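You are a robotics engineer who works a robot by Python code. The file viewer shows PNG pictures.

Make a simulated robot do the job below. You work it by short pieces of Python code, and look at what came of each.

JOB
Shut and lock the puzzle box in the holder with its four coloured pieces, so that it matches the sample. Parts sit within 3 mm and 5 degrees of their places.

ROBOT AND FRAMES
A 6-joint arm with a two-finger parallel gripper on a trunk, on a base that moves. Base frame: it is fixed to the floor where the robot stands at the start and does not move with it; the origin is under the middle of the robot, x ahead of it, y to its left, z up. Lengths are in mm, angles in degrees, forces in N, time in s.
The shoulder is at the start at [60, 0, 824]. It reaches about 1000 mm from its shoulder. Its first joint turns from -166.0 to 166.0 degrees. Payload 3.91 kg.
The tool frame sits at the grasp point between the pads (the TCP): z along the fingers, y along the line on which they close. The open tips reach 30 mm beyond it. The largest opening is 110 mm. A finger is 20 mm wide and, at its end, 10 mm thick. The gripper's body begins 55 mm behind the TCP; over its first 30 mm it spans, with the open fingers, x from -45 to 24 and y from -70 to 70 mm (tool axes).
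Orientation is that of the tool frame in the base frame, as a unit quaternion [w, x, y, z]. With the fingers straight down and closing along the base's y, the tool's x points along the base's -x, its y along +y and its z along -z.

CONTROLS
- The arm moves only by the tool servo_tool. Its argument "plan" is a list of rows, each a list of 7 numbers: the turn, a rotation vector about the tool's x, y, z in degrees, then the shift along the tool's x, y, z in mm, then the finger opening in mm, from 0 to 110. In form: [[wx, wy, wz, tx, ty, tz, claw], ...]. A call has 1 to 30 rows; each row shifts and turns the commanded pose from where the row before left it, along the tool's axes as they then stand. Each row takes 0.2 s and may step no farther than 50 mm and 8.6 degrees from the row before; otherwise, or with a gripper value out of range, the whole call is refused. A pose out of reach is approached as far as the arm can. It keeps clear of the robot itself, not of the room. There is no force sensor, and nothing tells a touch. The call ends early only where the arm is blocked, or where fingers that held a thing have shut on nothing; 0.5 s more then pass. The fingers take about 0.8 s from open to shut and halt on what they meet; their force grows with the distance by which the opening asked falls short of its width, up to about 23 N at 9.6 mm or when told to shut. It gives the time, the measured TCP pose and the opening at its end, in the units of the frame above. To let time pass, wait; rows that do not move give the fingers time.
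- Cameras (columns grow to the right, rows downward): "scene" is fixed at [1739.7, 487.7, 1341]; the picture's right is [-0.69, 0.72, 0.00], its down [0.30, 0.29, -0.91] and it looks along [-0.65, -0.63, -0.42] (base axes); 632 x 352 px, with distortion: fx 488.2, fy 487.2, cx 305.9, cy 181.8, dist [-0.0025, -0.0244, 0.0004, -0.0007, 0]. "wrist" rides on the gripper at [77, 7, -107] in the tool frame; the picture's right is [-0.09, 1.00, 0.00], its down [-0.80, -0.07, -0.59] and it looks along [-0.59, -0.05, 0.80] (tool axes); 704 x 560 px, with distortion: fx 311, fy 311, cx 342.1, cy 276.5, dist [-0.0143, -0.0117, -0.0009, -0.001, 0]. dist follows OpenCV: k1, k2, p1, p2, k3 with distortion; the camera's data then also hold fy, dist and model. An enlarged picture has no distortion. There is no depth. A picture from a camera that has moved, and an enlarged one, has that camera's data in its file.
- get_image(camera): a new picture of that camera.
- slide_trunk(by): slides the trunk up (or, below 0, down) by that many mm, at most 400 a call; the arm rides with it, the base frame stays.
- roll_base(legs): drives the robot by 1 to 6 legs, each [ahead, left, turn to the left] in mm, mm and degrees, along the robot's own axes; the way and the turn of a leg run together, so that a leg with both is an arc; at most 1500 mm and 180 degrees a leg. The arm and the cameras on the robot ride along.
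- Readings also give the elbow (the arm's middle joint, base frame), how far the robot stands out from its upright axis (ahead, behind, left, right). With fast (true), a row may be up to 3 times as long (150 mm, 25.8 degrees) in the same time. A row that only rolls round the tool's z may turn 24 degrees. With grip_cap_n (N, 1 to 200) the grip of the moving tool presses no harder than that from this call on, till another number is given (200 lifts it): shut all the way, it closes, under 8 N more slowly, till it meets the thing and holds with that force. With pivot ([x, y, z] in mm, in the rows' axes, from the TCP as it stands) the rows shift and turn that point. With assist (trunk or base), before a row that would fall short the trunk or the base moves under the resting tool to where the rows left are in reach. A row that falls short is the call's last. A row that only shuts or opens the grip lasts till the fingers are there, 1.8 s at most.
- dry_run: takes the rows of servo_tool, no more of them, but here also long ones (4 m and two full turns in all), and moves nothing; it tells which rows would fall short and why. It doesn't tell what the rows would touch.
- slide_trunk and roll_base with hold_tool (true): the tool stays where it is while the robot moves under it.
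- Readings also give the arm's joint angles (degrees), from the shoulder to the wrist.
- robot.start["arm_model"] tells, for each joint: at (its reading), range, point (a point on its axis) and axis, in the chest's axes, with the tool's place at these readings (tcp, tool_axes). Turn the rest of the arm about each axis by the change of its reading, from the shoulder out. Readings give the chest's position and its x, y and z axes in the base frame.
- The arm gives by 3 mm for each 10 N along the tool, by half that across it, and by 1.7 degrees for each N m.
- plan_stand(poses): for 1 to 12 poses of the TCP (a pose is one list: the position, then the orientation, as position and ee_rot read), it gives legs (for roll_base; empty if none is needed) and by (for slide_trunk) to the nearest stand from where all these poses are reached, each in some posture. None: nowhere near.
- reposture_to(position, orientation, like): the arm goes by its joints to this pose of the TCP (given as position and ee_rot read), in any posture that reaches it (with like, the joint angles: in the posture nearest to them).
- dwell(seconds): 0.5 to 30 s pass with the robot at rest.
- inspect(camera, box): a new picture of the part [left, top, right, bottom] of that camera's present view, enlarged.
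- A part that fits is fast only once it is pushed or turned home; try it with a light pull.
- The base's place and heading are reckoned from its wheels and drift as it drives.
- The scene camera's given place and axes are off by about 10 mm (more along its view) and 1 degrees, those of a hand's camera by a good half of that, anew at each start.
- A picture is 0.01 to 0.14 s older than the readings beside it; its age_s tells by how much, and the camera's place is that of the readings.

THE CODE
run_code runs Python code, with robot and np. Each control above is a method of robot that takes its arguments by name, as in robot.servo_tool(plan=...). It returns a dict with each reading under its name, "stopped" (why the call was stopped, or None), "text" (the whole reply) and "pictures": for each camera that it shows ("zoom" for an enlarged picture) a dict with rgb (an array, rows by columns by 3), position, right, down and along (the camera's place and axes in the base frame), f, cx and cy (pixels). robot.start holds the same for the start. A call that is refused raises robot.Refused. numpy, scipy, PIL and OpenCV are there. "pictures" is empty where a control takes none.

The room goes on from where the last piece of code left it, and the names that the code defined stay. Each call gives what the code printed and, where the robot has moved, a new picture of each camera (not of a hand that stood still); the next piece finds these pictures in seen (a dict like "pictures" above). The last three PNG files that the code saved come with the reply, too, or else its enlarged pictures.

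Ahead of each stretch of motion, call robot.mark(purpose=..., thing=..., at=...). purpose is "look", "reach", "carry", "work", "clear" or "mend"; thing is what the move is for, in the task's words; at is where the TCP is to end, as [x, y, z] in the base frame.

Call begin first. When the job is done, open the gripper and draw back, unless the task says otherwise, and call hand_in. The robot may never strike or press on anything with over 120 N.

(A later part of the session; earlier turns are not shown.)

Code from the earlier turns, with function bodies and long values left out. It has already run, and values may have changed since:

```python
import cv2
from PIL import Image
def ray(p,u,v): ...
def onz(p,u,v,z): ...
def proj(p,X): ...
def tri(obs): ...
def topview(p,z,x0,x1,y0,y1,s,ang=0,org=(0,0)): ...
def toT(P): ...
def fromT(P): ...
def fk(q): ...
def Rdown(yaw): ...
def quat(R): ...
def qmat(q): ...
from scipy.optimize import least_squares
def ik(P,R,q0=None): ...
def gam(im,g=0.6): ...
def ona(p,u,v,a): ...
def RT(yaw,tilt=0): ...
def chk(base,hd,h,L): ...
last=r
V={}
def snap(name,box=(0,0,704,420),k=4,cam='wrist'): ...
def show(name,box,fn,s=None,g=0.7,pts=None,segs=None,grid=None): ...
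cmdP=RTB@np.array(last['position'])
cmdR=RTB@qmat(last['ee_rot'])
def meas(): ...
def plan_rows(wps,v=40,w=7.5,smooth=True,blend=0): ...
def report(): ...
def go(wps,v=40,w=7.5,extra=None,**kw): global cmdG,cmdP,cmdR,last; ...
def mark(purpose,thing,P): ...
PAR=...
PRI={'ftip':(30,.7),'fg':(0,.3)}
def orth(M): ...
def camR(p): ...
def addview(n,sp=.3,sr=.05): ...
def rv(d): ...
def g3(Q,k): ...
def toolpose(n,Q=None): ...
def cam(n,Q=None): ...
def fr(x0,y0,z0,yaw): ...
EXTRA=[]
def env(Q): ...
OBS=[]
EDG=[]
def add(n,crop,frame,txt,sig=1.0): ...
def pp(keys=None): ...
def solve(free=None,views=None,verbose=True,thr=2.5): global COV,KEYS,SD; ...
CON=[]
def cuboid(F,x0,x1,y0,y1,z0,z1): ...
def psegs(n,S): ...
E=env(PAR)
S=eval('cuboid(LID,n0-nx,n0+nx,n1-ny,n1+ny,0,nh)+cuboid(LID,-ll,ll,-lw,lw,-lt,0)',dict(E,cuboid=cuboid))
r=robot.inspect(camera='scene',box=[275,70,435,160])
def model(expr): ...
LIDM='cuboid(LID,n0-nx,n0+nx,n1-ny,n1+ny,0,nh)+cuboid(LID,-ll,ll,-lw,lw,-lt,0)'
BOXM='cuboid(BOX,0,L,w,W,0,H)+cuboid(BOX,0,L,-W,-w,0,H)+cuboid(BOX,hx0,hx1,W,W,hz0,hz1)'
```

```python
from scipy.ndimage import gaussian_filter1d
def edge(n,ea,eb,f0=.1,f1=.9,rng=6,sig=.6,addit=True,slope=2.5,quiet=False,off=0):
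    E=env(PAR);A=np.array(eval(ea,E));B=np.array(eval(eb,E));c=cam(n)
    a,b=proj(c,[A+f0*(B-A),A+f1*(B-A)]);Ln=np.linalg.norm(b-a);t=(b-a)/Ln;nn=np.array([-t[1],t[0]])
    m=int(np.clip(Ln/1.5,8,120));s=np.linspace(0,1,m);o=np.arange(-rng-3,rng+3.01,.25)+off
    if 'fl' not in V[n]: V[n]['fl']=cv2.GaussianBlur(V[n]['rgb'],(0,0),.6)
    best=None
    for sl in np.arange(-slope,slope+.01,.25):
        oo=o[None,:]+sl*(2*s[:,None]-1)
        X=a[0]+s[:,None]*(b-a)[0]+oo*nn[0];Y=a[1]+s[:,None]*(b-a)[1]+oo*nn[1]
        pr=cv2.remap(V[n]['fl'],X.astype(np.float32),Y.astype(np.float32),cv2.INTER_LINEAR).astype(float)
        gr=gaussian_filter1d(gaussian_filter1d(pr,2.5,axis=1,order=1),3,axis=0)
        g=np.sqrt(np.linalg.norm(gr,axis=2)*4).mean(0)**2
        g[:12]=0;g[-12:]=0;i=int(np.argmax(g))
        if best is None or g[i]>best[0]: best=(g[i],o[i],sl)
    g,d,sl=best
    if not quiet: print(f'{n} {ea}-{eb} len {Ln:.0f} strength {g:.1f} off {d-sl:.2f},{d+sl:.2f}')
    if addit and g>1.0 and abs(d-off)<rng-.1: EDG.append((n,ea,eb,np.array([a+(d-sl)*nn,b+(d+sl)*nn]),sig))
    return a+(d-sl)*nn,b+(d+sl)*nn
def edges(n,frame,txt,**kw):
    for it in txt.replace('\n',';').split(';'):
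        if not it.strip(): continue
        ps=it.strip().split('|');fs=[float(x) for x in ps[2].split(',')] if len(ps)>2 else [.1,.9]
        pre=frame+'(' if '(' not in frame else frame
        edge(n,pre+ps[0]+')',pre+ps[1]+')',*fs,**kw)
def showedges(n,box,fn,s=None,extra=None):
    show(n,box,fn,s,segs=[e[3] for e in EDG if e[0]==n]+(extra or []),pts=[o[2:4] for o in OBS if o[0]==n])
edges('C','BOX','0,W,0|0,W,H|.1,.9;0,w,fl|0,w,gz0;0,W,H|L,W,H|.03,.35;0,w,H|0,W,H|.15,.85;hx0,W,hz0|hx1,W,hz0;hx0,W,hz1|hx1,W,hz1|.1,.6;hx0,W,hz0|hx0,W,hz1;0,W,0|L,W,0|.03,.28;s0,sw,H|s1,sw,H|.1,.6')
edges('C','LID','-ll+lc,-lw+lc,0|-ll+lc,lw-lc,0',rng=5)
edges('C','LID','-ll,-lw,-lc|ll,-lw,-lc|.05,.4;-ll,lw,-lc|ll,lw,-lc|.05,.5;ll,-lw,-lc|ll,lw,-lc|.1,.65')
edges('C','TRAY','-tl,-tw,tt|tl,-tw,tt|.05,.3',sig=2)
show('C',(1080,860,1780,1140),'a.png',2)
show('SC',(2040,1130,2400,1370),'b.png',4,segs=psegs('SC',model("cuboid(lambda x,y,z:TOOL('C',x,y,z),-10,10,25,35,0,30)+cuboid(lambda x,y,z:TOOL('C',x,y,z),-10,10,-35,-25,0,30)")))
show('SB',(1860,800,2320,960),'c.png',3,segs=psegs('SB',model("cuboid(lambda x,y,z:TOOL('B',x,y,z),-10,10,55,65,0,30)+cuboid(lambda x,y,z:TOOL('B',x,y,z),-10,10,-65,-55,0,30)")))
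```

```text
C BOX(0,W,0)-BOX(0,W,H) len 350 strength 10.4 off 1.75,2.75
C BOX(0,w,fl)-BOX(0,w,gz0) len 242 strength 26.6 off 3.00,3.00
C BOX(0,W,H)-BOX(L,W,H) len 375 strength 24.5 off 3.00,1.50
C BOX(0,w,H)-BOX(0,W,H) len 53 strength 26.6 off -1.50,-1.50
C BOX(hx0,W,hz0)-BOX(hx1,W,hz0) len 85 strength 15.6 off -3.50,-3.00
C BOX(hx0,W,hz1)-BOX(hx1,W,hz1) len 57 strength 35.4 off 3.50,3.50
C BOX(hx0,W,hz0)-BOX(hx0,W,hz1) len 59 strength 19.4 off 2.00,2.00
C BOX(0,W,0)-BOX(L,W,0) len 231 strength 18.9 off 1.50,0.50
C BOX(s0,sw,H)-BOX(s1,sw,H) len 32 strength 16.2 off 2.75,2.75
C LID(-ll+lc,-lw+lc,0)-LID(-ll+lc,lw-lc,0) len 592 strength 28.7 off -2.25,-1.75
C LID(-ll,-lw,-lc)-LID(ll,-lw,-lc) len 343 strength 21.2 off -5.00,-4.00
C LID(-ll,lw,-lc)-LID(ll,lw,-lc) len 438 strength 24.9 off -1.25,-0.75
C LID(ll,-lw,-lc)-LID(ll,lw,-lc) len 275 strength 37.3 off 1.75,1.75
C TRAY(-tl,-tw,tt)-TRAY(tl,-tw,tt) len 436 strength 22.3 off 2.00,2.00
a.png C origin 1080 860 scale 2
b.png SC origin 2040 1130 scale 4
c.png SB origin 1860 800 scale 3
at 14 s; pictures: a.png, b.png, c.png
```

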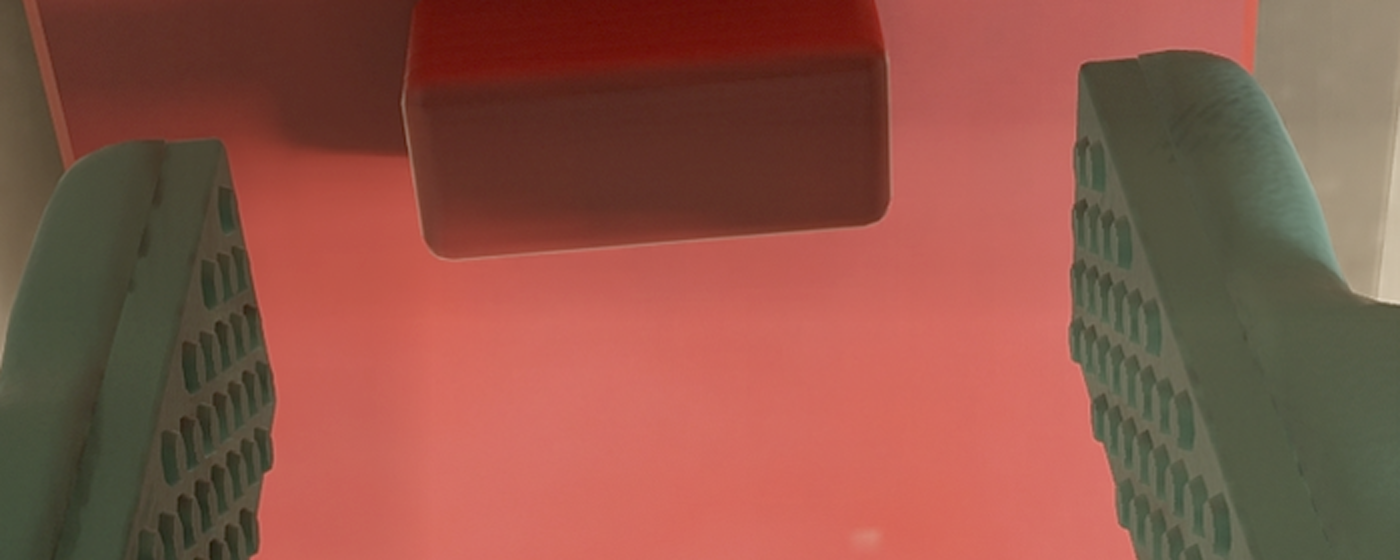

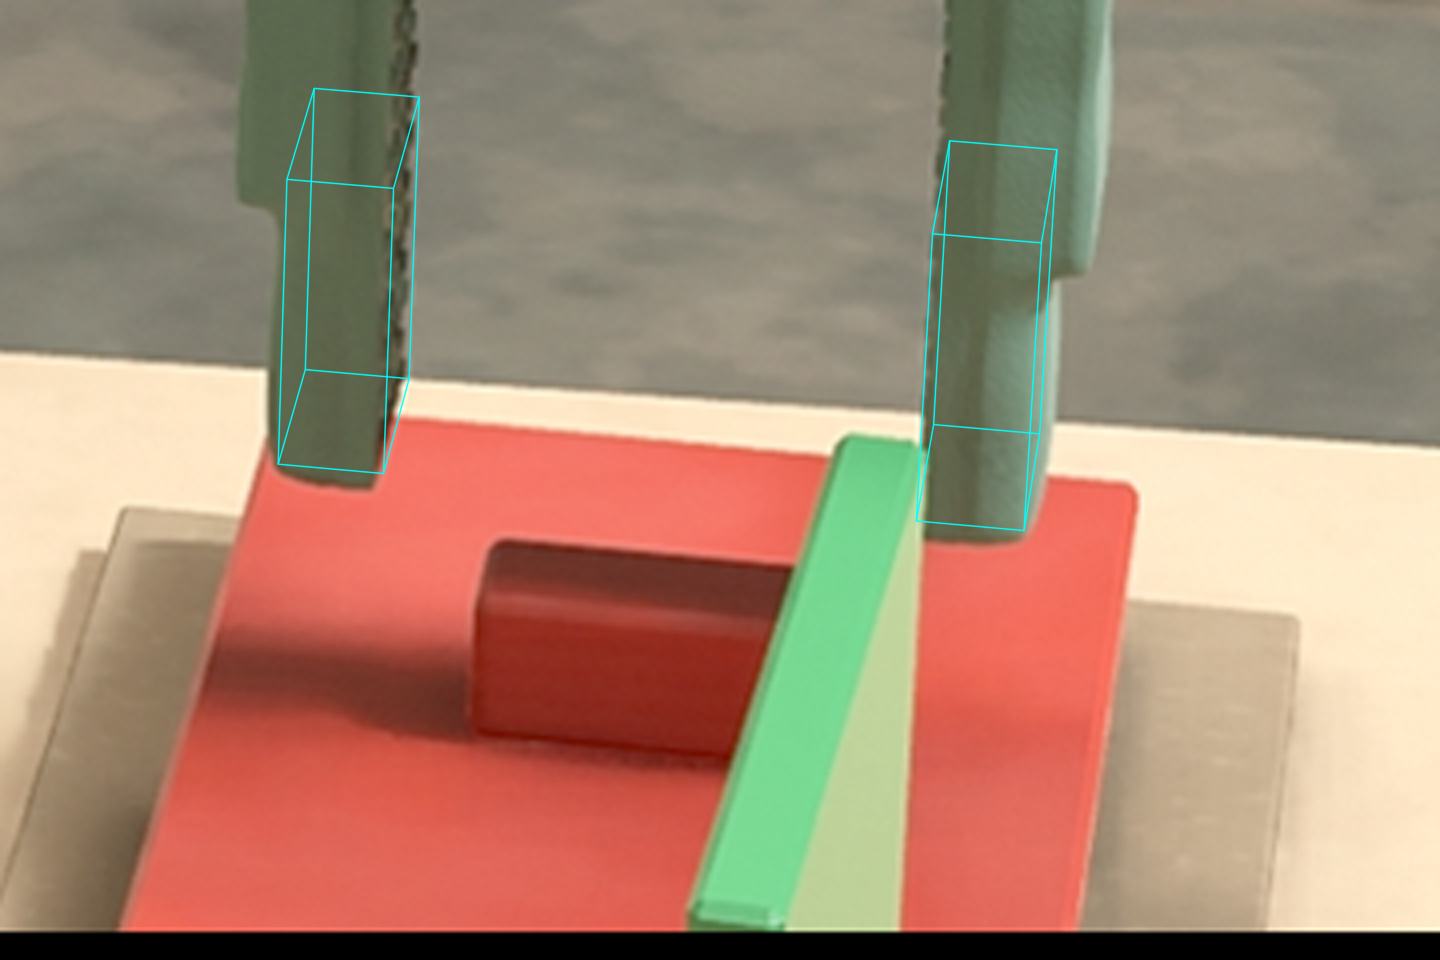

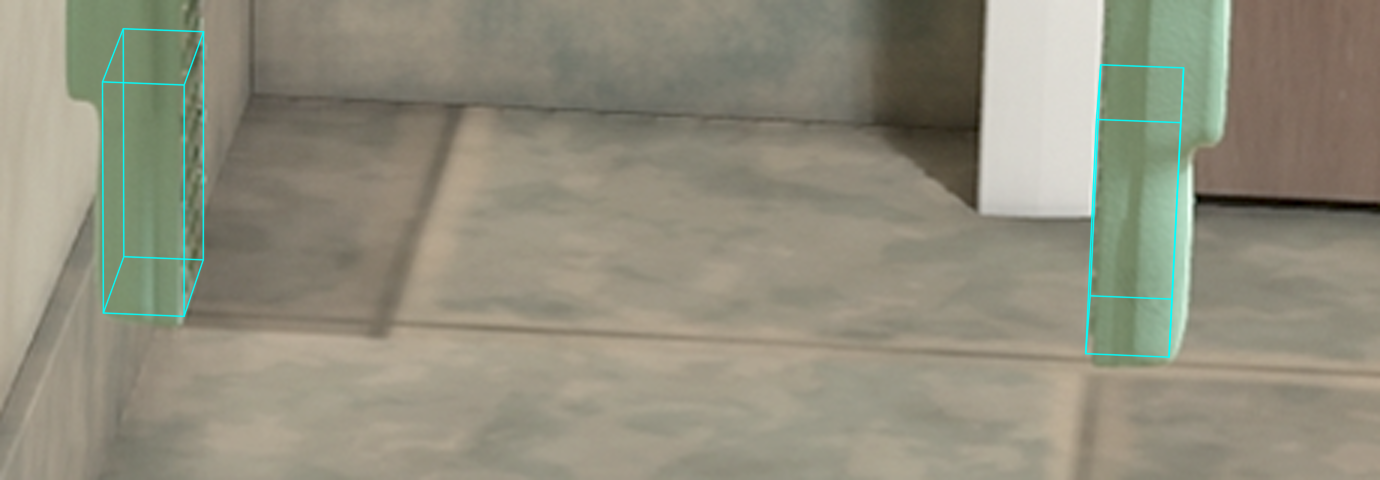

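```python
PRI['fg']=(.5,.5)
add('C',(1080,860,2),"TOOL('C',",'fw,-24.9-fg,ftip:222,138;-fw,-24.9-fg,ftip:275,398;fw,24.9+fg,ftip:1080,63',2)
add('SC',(2040,1130,4),"TOOL('C',",'-fw,-24.9-fg,ftip:377,492;-fw,24.9+fg,ftip:922,541',1)
add('SB',(1860,800,3),"TOOL('B',",'-fw,-55.1-fg,ftip:181,326;-fw,55.1+fg,ftip:1091,366',1)
solve();pp()
print(toolpose('C'))
```

```text
A rms 0.91; B rms 0.66; C rms 0.62; S rms 0.76; SB rms 0.62; SC rms 0.57; cost 76.2
   A LID(n0-nx,n1-ny,nh) [-2.73  2.46]
   A LID(n0+nx,n1+ny,0) [ 3.06 -1.52]
   B LID(-ll,lw-lc,-lt+lc) [-2.66  0.26]
   B TRAY(tl,-tw,tt) [-1.51  3.14]
   S BOX(hx1,W,hz0) [-0.29  3.41]
   S LID(n0+nx,n1-ny,nh) [0.81 2.73]
zt=780.12±0.89, bx=696.24±0.59, by=-789.99±0.64, byaw=-0.84±0.13, W=49.74±0.13, w=40.15±0.11, L=165.91±0.44, Li=155.94±0.42, H=74.40±0.23, gz0=59.40±0.22, gz1=66.88±0.25, gw=44.17±0.15, s0=27.37±0.10, s1=36.38±0.11, sw=43.95±0.13, fl=7.63±0.19, hx0=8.33±0.07, hx1=25.15±0.15, hz0=22.20±0.15, hz1=37.37±0.16, kx0=9.38±0.12, kx1=24.32±0.15, kz0=24.80±0.27, kz1=34.68±0.24, lx=709.19±0.41, ly=-605.92±0.41, lz=803.25±0.85, lyaw=-3.89±0.13, ll=61.01±0.18, lw=43.12±0.13, lt=5.29±0.32, lc=0.95±0.09, gx=828.00±0.48, gy=-590.33±0.46, gyaw=-6.84±0.16, gl=43.46±0.16, gt=3.87±0.12, gh=89.68±0.29, gc=1.18±0.11, fx=29.68±0.12, fy=23.57±0.14, fz=13.31±0.22, tt=5.37±0.26, tx=758.88±0.46, ty=-609.56±0.43, tyaw=-3.86±0.14, tl=119.82±0.34, tw=59.68±0.20, f1x=688.11±0.68, f1y=-817.91±0.75, f2x=688.91±0.61, f2y=-762.07±0.66, l1x=767.92±0.56, l1y=-733.61±0.59, l2x=827.91±0.61, l2y=-734.45±0.63, r1x=871.26±0.73, r1y=-764.81±0.75, scz=792.14±0.89, scz2=788.38±0.96, r1z=810.30±0.93, fw=9.66±0.13, ftip=29.92±0.69, fg=0.75±0.14, hp0=2.53±0.29, hr0=0.01±0.07, sp0=0.63±2.54, sr0=-0.64±0.05, hp1=-4.25±0.30, hr1=-0.27±0.07, sp1=5.91±2.39,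 sr1=0.54±0.06, hp2=4.02±0.79, hr2=0.46±0.12, sp2=3.61±1.75, sr2=-0.37±0.13, wf=0.9999±0.00, sf=1.0000±0.00, A_p0=-0.21±0.76, A_r0=0.02±0.08, A_p1=0.64±0.76, A_r1=0.08±0.08, A_p2=-1.01±0.70, A_r2=-0.06±0.07, B_p0=-0.06±0.43, B_r0=0.01±0.07, B_p1=-0.12±0.44, B_r1=-0.09±0.07, B_p2=0.99±0.43, B_r2=-0.07±0.06, n0=-0.08±0.21, n1=-0.17±0.22, nx=6.58±0.19, ny=15.48±0.21, nh=15.42±0.42, C_p0=0.09±0.39, C_r0=-0.01±0.07, C_p1=-0.10±0.39, C_r1=0.01±0.06, C_p2=-0.26±0.42, C_r2=0.05±0.06
(array([ 708.31, -605.87,  860.64]), array([[-1.  ,  0.07, -0.  ],
       [ 0.07,  1.  ,  0.  ],
       [ 0.  ,  0.  , -1.  ]]))
at 14 s; pictures: none, as the robot has not moved
```

```python
def G(g): return [0,0,0,0,0,0,g]
go([((710.7,-606.1,836.6),None,None)],v=14,extra=[G(0)])
snap('D',(0,0,620,370));addview('D',.5,.08)
show('D',(0,0,2480,1480),'a.png',.6,segs=psegs('D',model(LIDM+'+'+BOXM)))
```

```text
t 16.6 meas [ 709.71 -605.22  835.6 ] meas-cmd [-0.99  0.88 -1.  ] rot err [0. 0. 0.] gap 31.2 q [10.9, 16.6, 0.0, 100.7, 0.1, 62.9, -22.5] chest z 824.3  
a.png D origin 0 0 scale 0.6
at 17 s; pictures: scene, wrist, a.png
```

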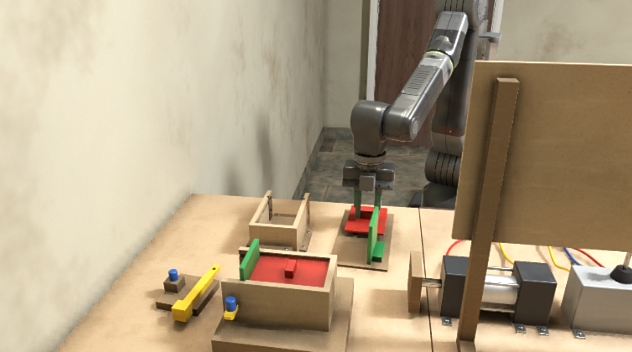

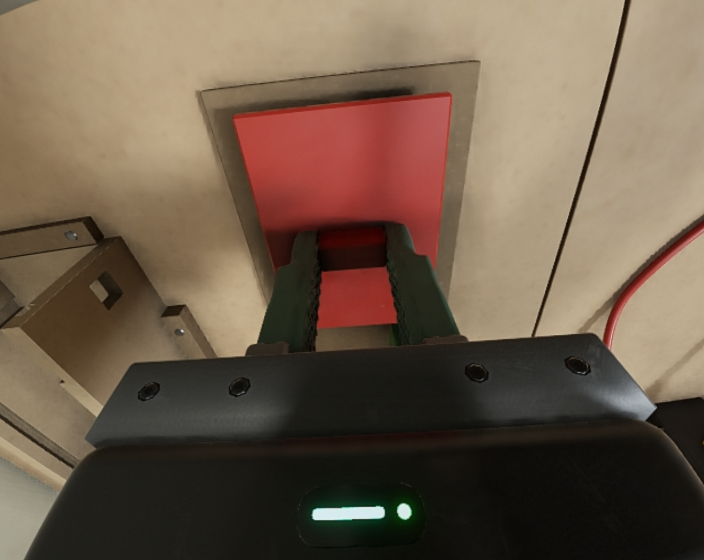

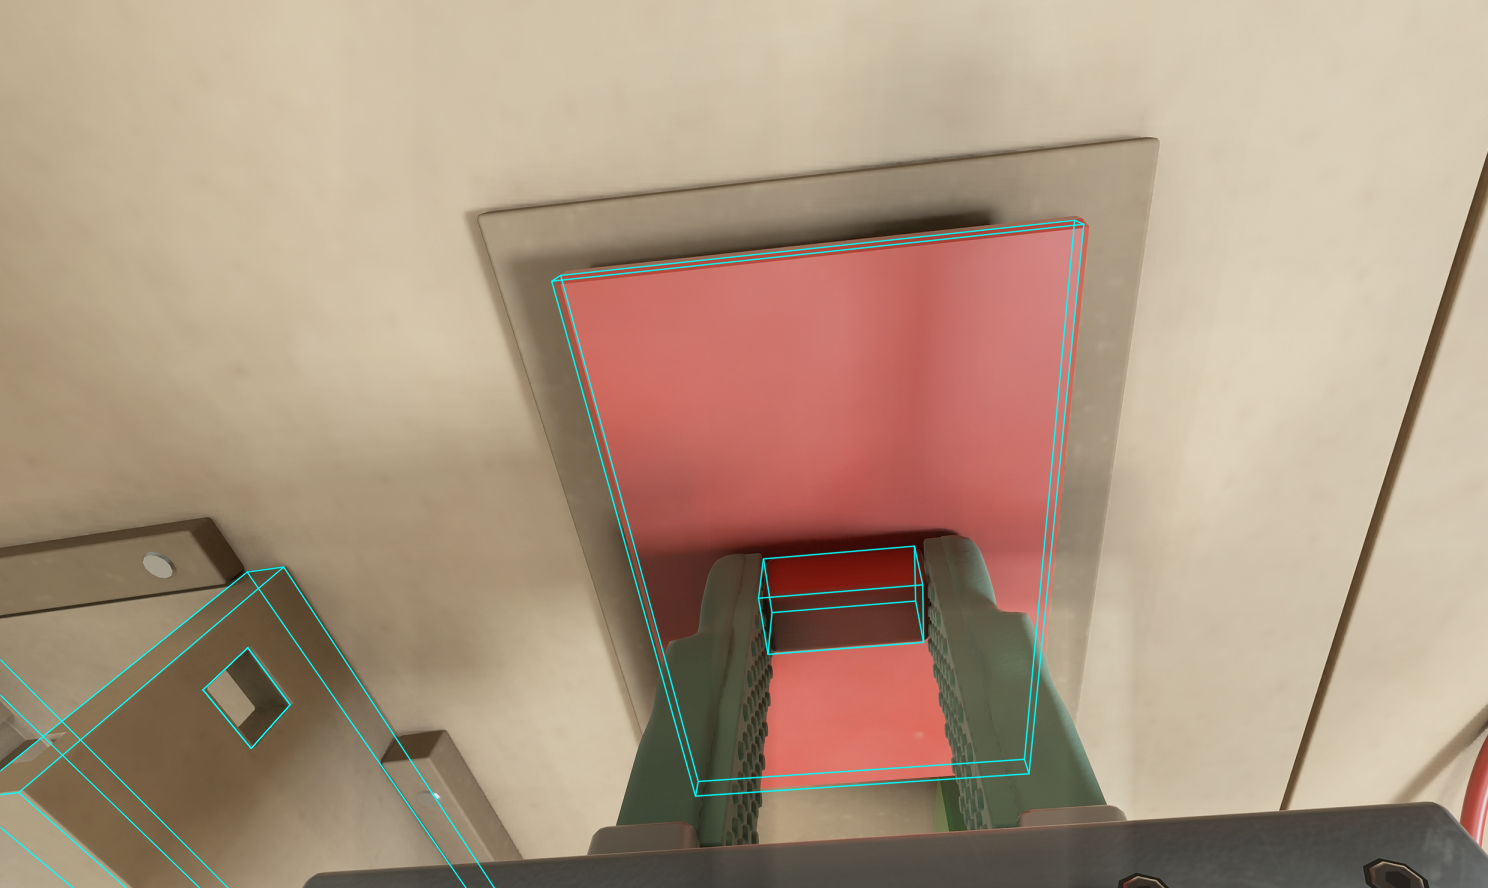

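```python
mark('carry','red lid',(627,-789,878.5))
go([((709,-606.5,862),None,None),((665,-628,880),RT(-3),None),((623,-685,883),RT(-2),None),((620,-765,880),RT(-.84),None),((628,-789.3,879.5),None,None)],v=[18,30,30,30,15])
snap('E',(60,0,640,370));addview('E',.5,.08)
snap('SE',(225,175,330,260),k=6,cam='scene')
PD,RD=toolpose('D')
PAR.update(u0=0,u1=0,u2=32.3,ur0=0,ur1=0,ur2=0)
for i in range(3): PRI[f'ur{i}']=(0,1.)
def _hl(E,Q):
    Rh=rv(g3(Q,'ur'))@np.diag([-1.,1,-1]);o=g3(Q,'u')
    E['HL']=lambda n,x,y,z:E['TOOL'](n,*(o+Rh@(x,y,z)))
EXTRA.append(_hl)
HLM=lambda n:f"cuboid(lambda x,y,z:HL('{n}',x,y,z),-ll,ll,-lw,lw,-lt,0)"
show('E',(500,200,2300,1480),'a.png',.8,segs=psegs('E',model(HLM('E')+'+'+BOXM)))
show('SE',(1520,1080,1920,1300),'b.png',3.5,segs=psegs('SE',model(HLM('E'))))
```

```text
t 19.8 meas [ 626.43 -788.14  877.8 ] meas-cmd [-1.57  1.16 -1.7 ] rot err [-0.07 -0.22 -0.08] gap 31.2 q [37.9, 23.6, 0.0, 83.6, 0.2, 72.6, -52.3] chest z 824.3  
a.png E origin 500 200 scale 0.8
b.png SE origin 1520 1080 scale 3.5
at 20 s; pictures: scene, wrist, a.png, b.png
```

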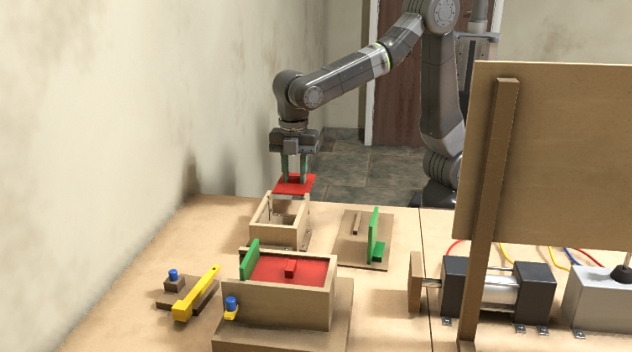

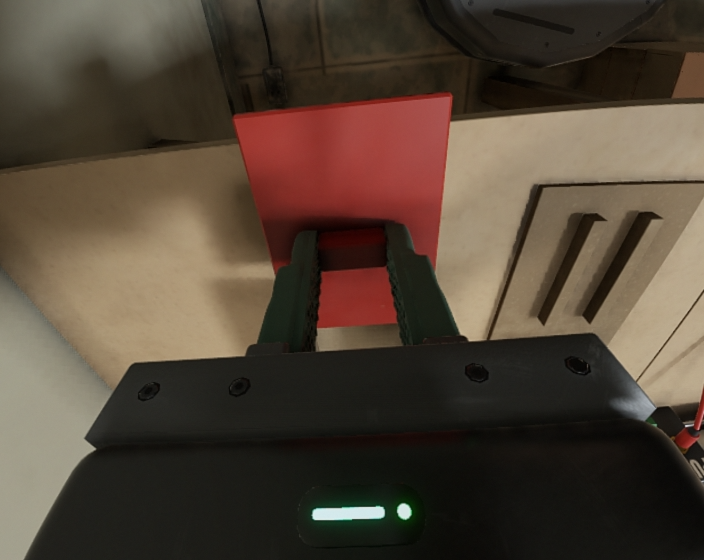

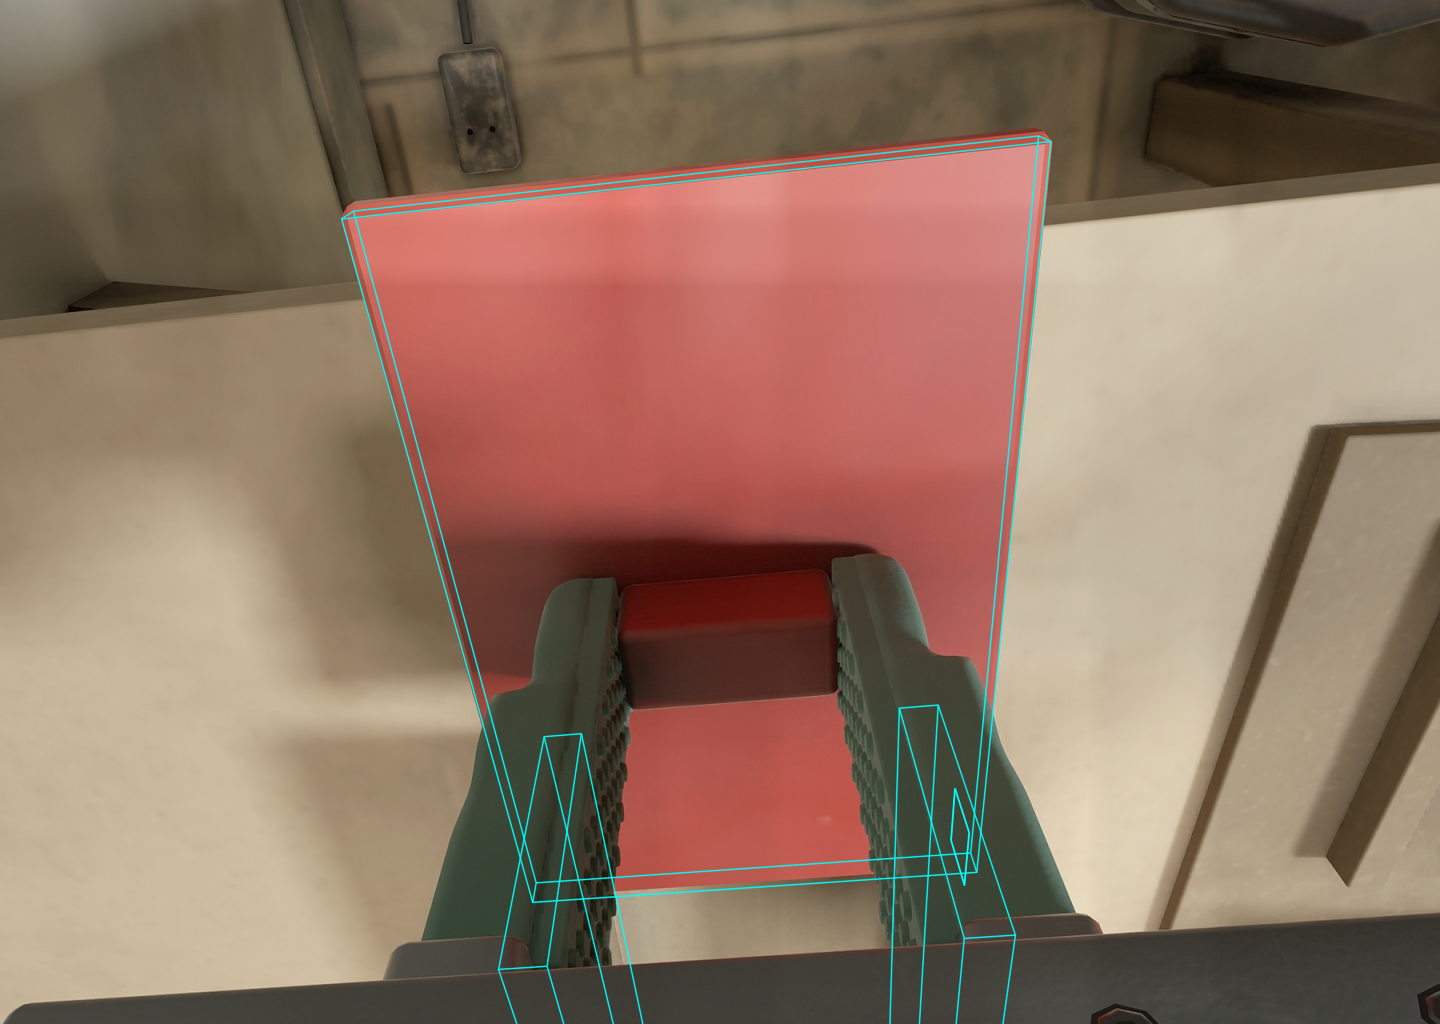

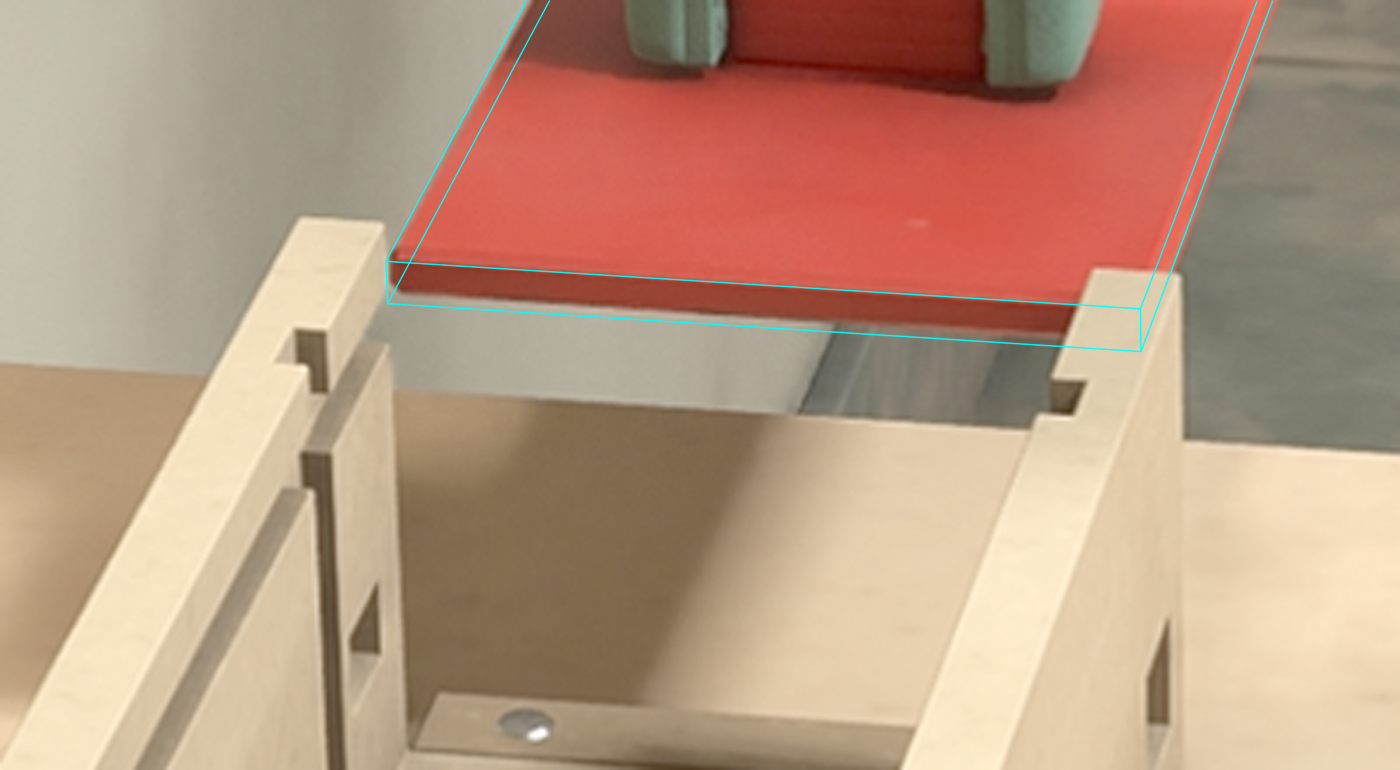

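```python
PAR['u0']=.5
edges('D','BOX','0,W,0|0,W,H|.1,.9;0,w,fl|0,w,gz0;0,W,H|L,W,H|.02,.12;hx0,W,hz0|hx1,W,hz0;hx0,W,hz1|hx1,W,hz1|.1,.6;hx0,W,hz0|hx0,W,hz1;0,W,0|L,W,0|.03,.28')
edges('D','TRAY','-tl,-tw,tt|tl,-tw,tt|.05,.3',sig=1.5)
add('D',(0,0,.6),'TRAY','-tl,-tw,tt:478,215;-tl,tw,tt:1160,139',2.5)
for n in 'DE':
    edges(n,f"HL('{n}',",'-ll+lc,-lw+lc,0|-ll+lc,lw-lc,0|.5,.95',rng=5)
    edges(n,f"HL('{n}',",'-ll,-lw,-lc|ll,-lw,-lc|.1,.5;-ll,lw,-lc|ll,lw,-lc|.1,.5;ll,-lw,-lc|ll,lw,-lc|.25,.7')
show('SE',(1560,1080,1900,1220),'a.png',4.5)
show('E',(1950,700,2560,1380),'b.png',1.6)
show('E',(900,340,1860,560),'c.png',1.6)
```

```text
D BOX(0,W,0)-BOX(0,W,H) len 457 strength 9.3 off -1.50,-1.50
D BOX(0,w,fl)-BOX(0,w,gz0) len 313 strength 27.6 off -0.25,-0.75
D BOX(0,W,H)-BOX(L,W,H) len 160 strength 19.3 off -6.25,-5.75
D BOX(hx0,W,hz0)-BOX(hx1,W,hz0) len 95 strength 17.7 off -6.00,-5.50
D BOX(hx0,W,hz1)-BOX(hx1,W,hz1) len 64 strength 42.3 off -5.75,-5.75
D BOX(hx0,W,hz0)-BOX(hx0,W,hz1) len 82 strength 24.4 off -0.75,-1.75
D BOX(0,W,0)-BOX(L,W,0) len 254 strength 17.8 off -4.25,-4.25
D TRAY(-tl,-tw,tt)-TRAY(tl,-tw,tt) len 489 strength 24.1 off -5.25,-4.25
D HL('D',-ll+lc,-lw+lc,0)-HL('D',-ll+lc,lw-lc,0) len 399 strength 31.1 off -3.75,-3.25
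D HL('D',-ll,-lw,-lc)-HL('D',ll,-lw,-lc) len 411 strength 18.4 off 4.25,4.25
D HL('D',-ll,lw,-lc)-HL('D',ll,lw,-lc) len 427 strength 23.9 off -4.50,-3.00
D HL('D',ll,-lw,-lc)-HL('D',ll,lw,-lc) len 249 strength 37.2 off 0.25,0.25
E HL('E',-ll+lc,-lw+lc,0)-HL('E',-ll+lc,lw-lc,0) len 399 strength 38.7 off -3.50,-3.00
E HL('E',-ll,-lw,-lc)-HL('E',ll,-lw,-lc) len 411 strength 13.5 off 4.00,4.50
E HL('E',-ll,lw,-lc)-HL('E',ll,lw,-lc) len 427 strength 57.6 off -4.25,-2.75
E HL('E',ll,-lw,-lc)-HL('E',ll,lw,-lc) len 249 strength 29.7 off 0.00,0.50
a.png SE origin 1560 1080 scale 4.5
b.png E origin 1950 700 scale 1.6
c.png E origin 900 340 scale 1.6
at 20 s; pictures: a.png, b.png, c.png
```

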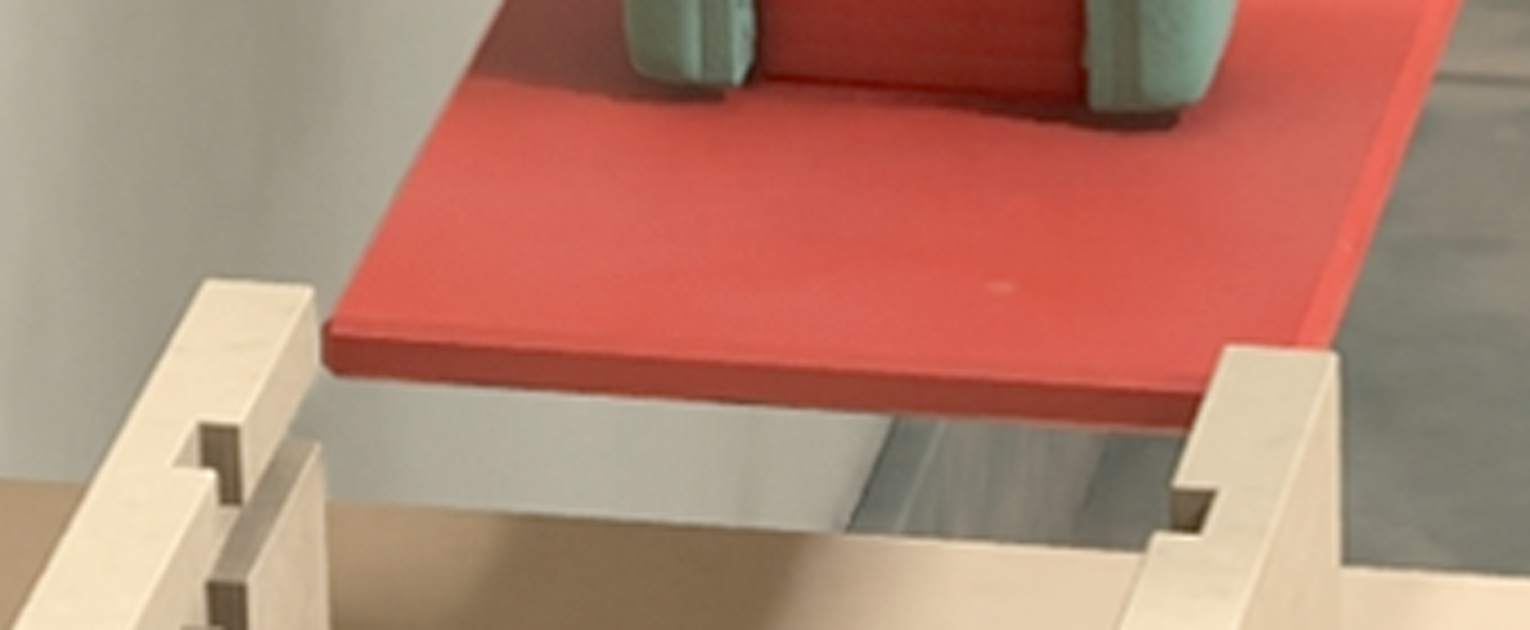

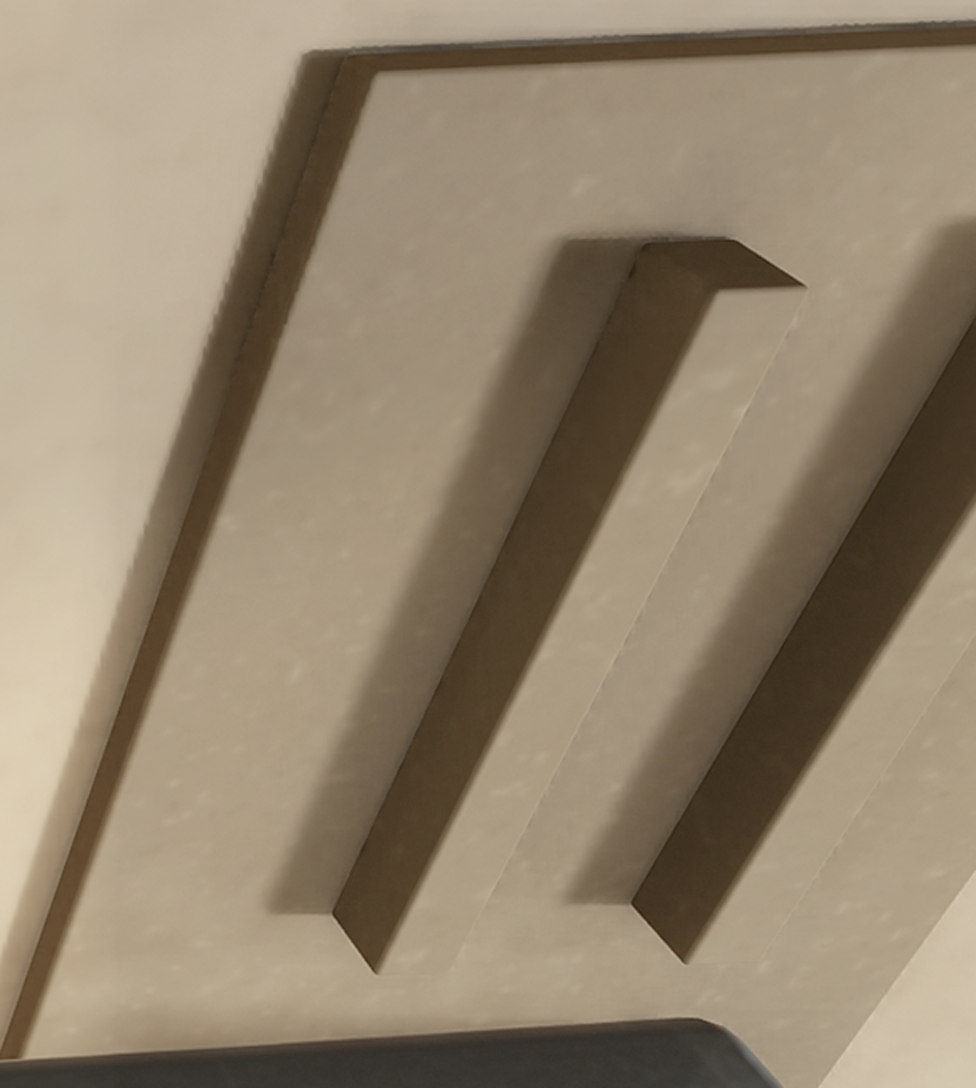

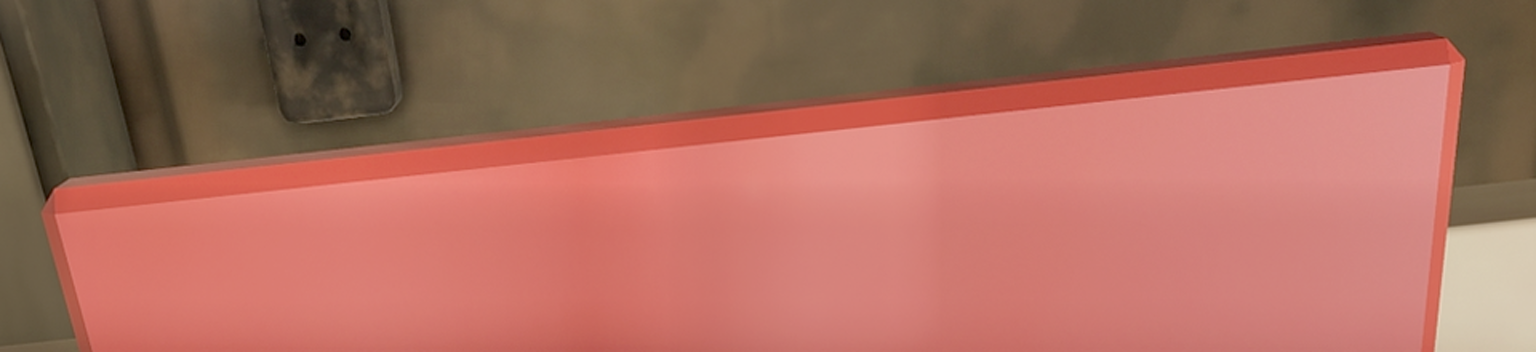

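```python
add('E',(900,340,1.6),"HL('E',",'-ll+lc,-lw+lc,0:56,214;-ll+lc,lw-lc,0:1450,64;-ll+lc,-lw,-lc:41,213;-ll+lc,lw,-lc:1465,60;-ll,lw-lc,-lc:1447,38;-ll,-lw+lc,-lc:54,189',.7)
add('SE',(1560,1080,4.5),"HL('E',",'ll,-lw+lc,-lc:333,335;ll,-lw+lc,-lt+lc:335,376',.8)
add('SE',(1560,1080,4.5),"TOOL('E',",'-fw,-15.6-fg,ftip:741,88;-fw,15.6+fg,ftip:1087,109',1)
add('E',(1950,700,1.6),'TRAY','-tl,-tw,tt:372,70;-tl,-tw,0:343,54',1.5)
edges('SE',"HL('E',",'ll,-lw,-lt+lc|ll,lw,-lt+lc|.05,.55;ll,-lw,-lc|ll,lw,-lc|.05,.85;ll,-lw+lc,0|-ll,-lw+lc,0|.05,.55',rng=4)
edges('SE','BOX','0,-W,H|0,-w,H;0,w,H|0,W,H;0,-W,H|L,-W,H|.02,.2;0,W,H|0,W,0|.05,.25;s1,w,H|Li,w,H;s1,-w,H|Li,-w,H;Li,-w,H|Li,w,H;L,-W,H|L,W,H',rng=3)
solve();pp('zt bx by byaw gz0 gz1 gw ll lw lt lc u0 u1 u2 ur0 ur1 ur2 hp0 hp1 hp2 E_p0 E_p1 E_p2 D_p0 D_p1 D_p2 hz0 hz1')
def inbox(P):
    return (np.array(P)-[PAR['bx'],PAR['by'],PAR['zt']])@rv([0,0,PAR['byaw']])
def lidrep(n):
    E=env(PAR)
    for sx in (1,-1):
        for sy in (-1,1): print(sx,sy,inbox(E['HL'](n,sx*PAR['ll'],sy*PAR['lw'],-PAR['lt']/2))-[0,sy*PAR['lw'],(PAR['gz0']+PAR['gz1'])/2])
lidrep('E')
```

```text
SE HL('E',ll,-lw,-lt+lc)-HL('E',ll,lw,-lt+lc) len 107 strength 59.0 off -0.50,0.00
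SE HL('E',ll,-lw,-lc)-HL('E',ll,lw,-lc) len 173 strength 31.3 off -2.00,-1.50
SE HL('E',ll,-lw+lc,0)-HL('E',-ll,-lw+lc,0) len 70 strength 34.8 off -1.50,-1.00
SE BOX(0,-W,H)-BOX(0,-w,H) len 19 strength 57.8 off -0.75,-0.75
SE BOX(0,w,H)-BOX(0,W,H) len 20 strength 56.2 off -0.50,-0.50
SE BOX(0,-W,H)-BOX(L,-W,H) len 38 strength 62.6 off 0.50,0.50
SE BOX(0,W,H)-BOX(0,W,0) len 34 strength 64.6 off -0.50,-0.50
SE BOX(s1,w,H)-BOX(Li,w,H) len 133 strength 50.0 off -0.25,0.75
SE BOX(s1,-w,H)-BOX(Li,-w,H) len 138 strength 32.5 off 0.00,0.00
SE BOX(Li,-w,H)-BOX(Li,w,H) len 185 strength 62.4 off 0.00,0.00
SE BOX(L,-W,H)-BOX(L,W,H) len 231 strength 79.0 off -0.25,0.25
A rms 0.9; B rms 0.7; C rms 0.74; D rms 0.87; E rms 0.53; S rms 0.76; SB rms 0.55; SC rms 0.57; SE rms 0.48; cost 100.9
   A LID(n0-nx,n1-ny,nh) [-2.62  2.46]
   A LID(n0+nx,n1+ny,0) [ 3.02 -1.37]
   B LID(-ll,lw-lc,-lt+lc) [-3.58 -0.64]
   B TRAY(tl,-tw,tt) [-1.72  3.14]
   D TRAY(-tl,-tw,tt) [-3.93  0.65]
   S BOX(0,W,0) [-0.35 -2.56]
   S BOX(hx1,W,hz0) [-0.22  3.43]
   S LID(n0+nx,n1-ny,nh) [0.83 2.54]
zt=779.73±0.79, bx=696.01±0.40, by=-790.15±0.39, byaw=-0.86±0.11, gz0=59.48±0.18, gz1=66.99±0.21, gw=44.23±0.13, ll=61.23±0.13, lw=43.33±0.09, lt=6.15±0.20, lc=1.17±0.03, u0=1.04±0.14, u1=-0.05±0.10, u2=31.37±0.72, ur0=0.10±0.15, ur1=0.27±0.09, ur2=0.13±0.10, hp0=2.54±0.24, hp1=-4.39±0.25, hp2=3.77±0.76, E_p0=0.22±0.39, E_p1=0.22±0.38, E_p2=-0.02±0.31, D_p0=-0.13±0.29, D_p1=-0.38±0.30, D_p2=0.14±0.32, hz0=22.18±0.10, hz1=37.44±0.12
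1 -1 [-9.24  0.95  0.34]
1 1 [-8.88  0.95  0.36]
-1 -1 [-131.7     1.46    0.38]
-1 1 [-131.34    1.46    0.39]
at 20 s; pictures: none, as the robot has not moved
```

```python
def bd(x,y,z): return rv([0,0,PAR['byaw']])@np.array([x,y,z],float)
mark('work','red lid',(794,-791.5,877.5))
Rn=rv([0,0,.22])@cmdR
go([(cmdP+bd(6,-1.15,-.3),Rn,None),(cmdP+bd(23,-1.15,-.3),None,None)],v=[3,4])
snap('F',(200,60,640,370));addview('F',.5,.08)
snap('SF',(225,175,330,234),k=6,cam='scene')
show('F',(800,240,2300,1480),'a.png',.8,segs=psegs('F',model(HLM('F'))))
show('SF',(1560,1080,1900,1260),'b.png',4.5)
show('SF',(1560,1080,1900,1260),'c.png',4.5,segs=psegs('SF',model(HLM('F')+'+'+BOXM)))
```

```text
t 21.8 meas [ 650.06 -791.01  878.5 ] meas-cmd [-0.92 -0.22 -0.7 ] rot err [ 0.04 -0.25  0.06] gap 31.2 q [35.8, 25.3, 0.0, 81.2, 0.2, 73.4, -50.7] chest z 824.3  
a.png F origin 800 240 scale 0.8
b.png SF origin 1560 1080 scale 4.5
c.png SF origin 1560 1080 scale 4.5
at 22 s; pictures: scene, wrist, a.png, b.png, c.png
```

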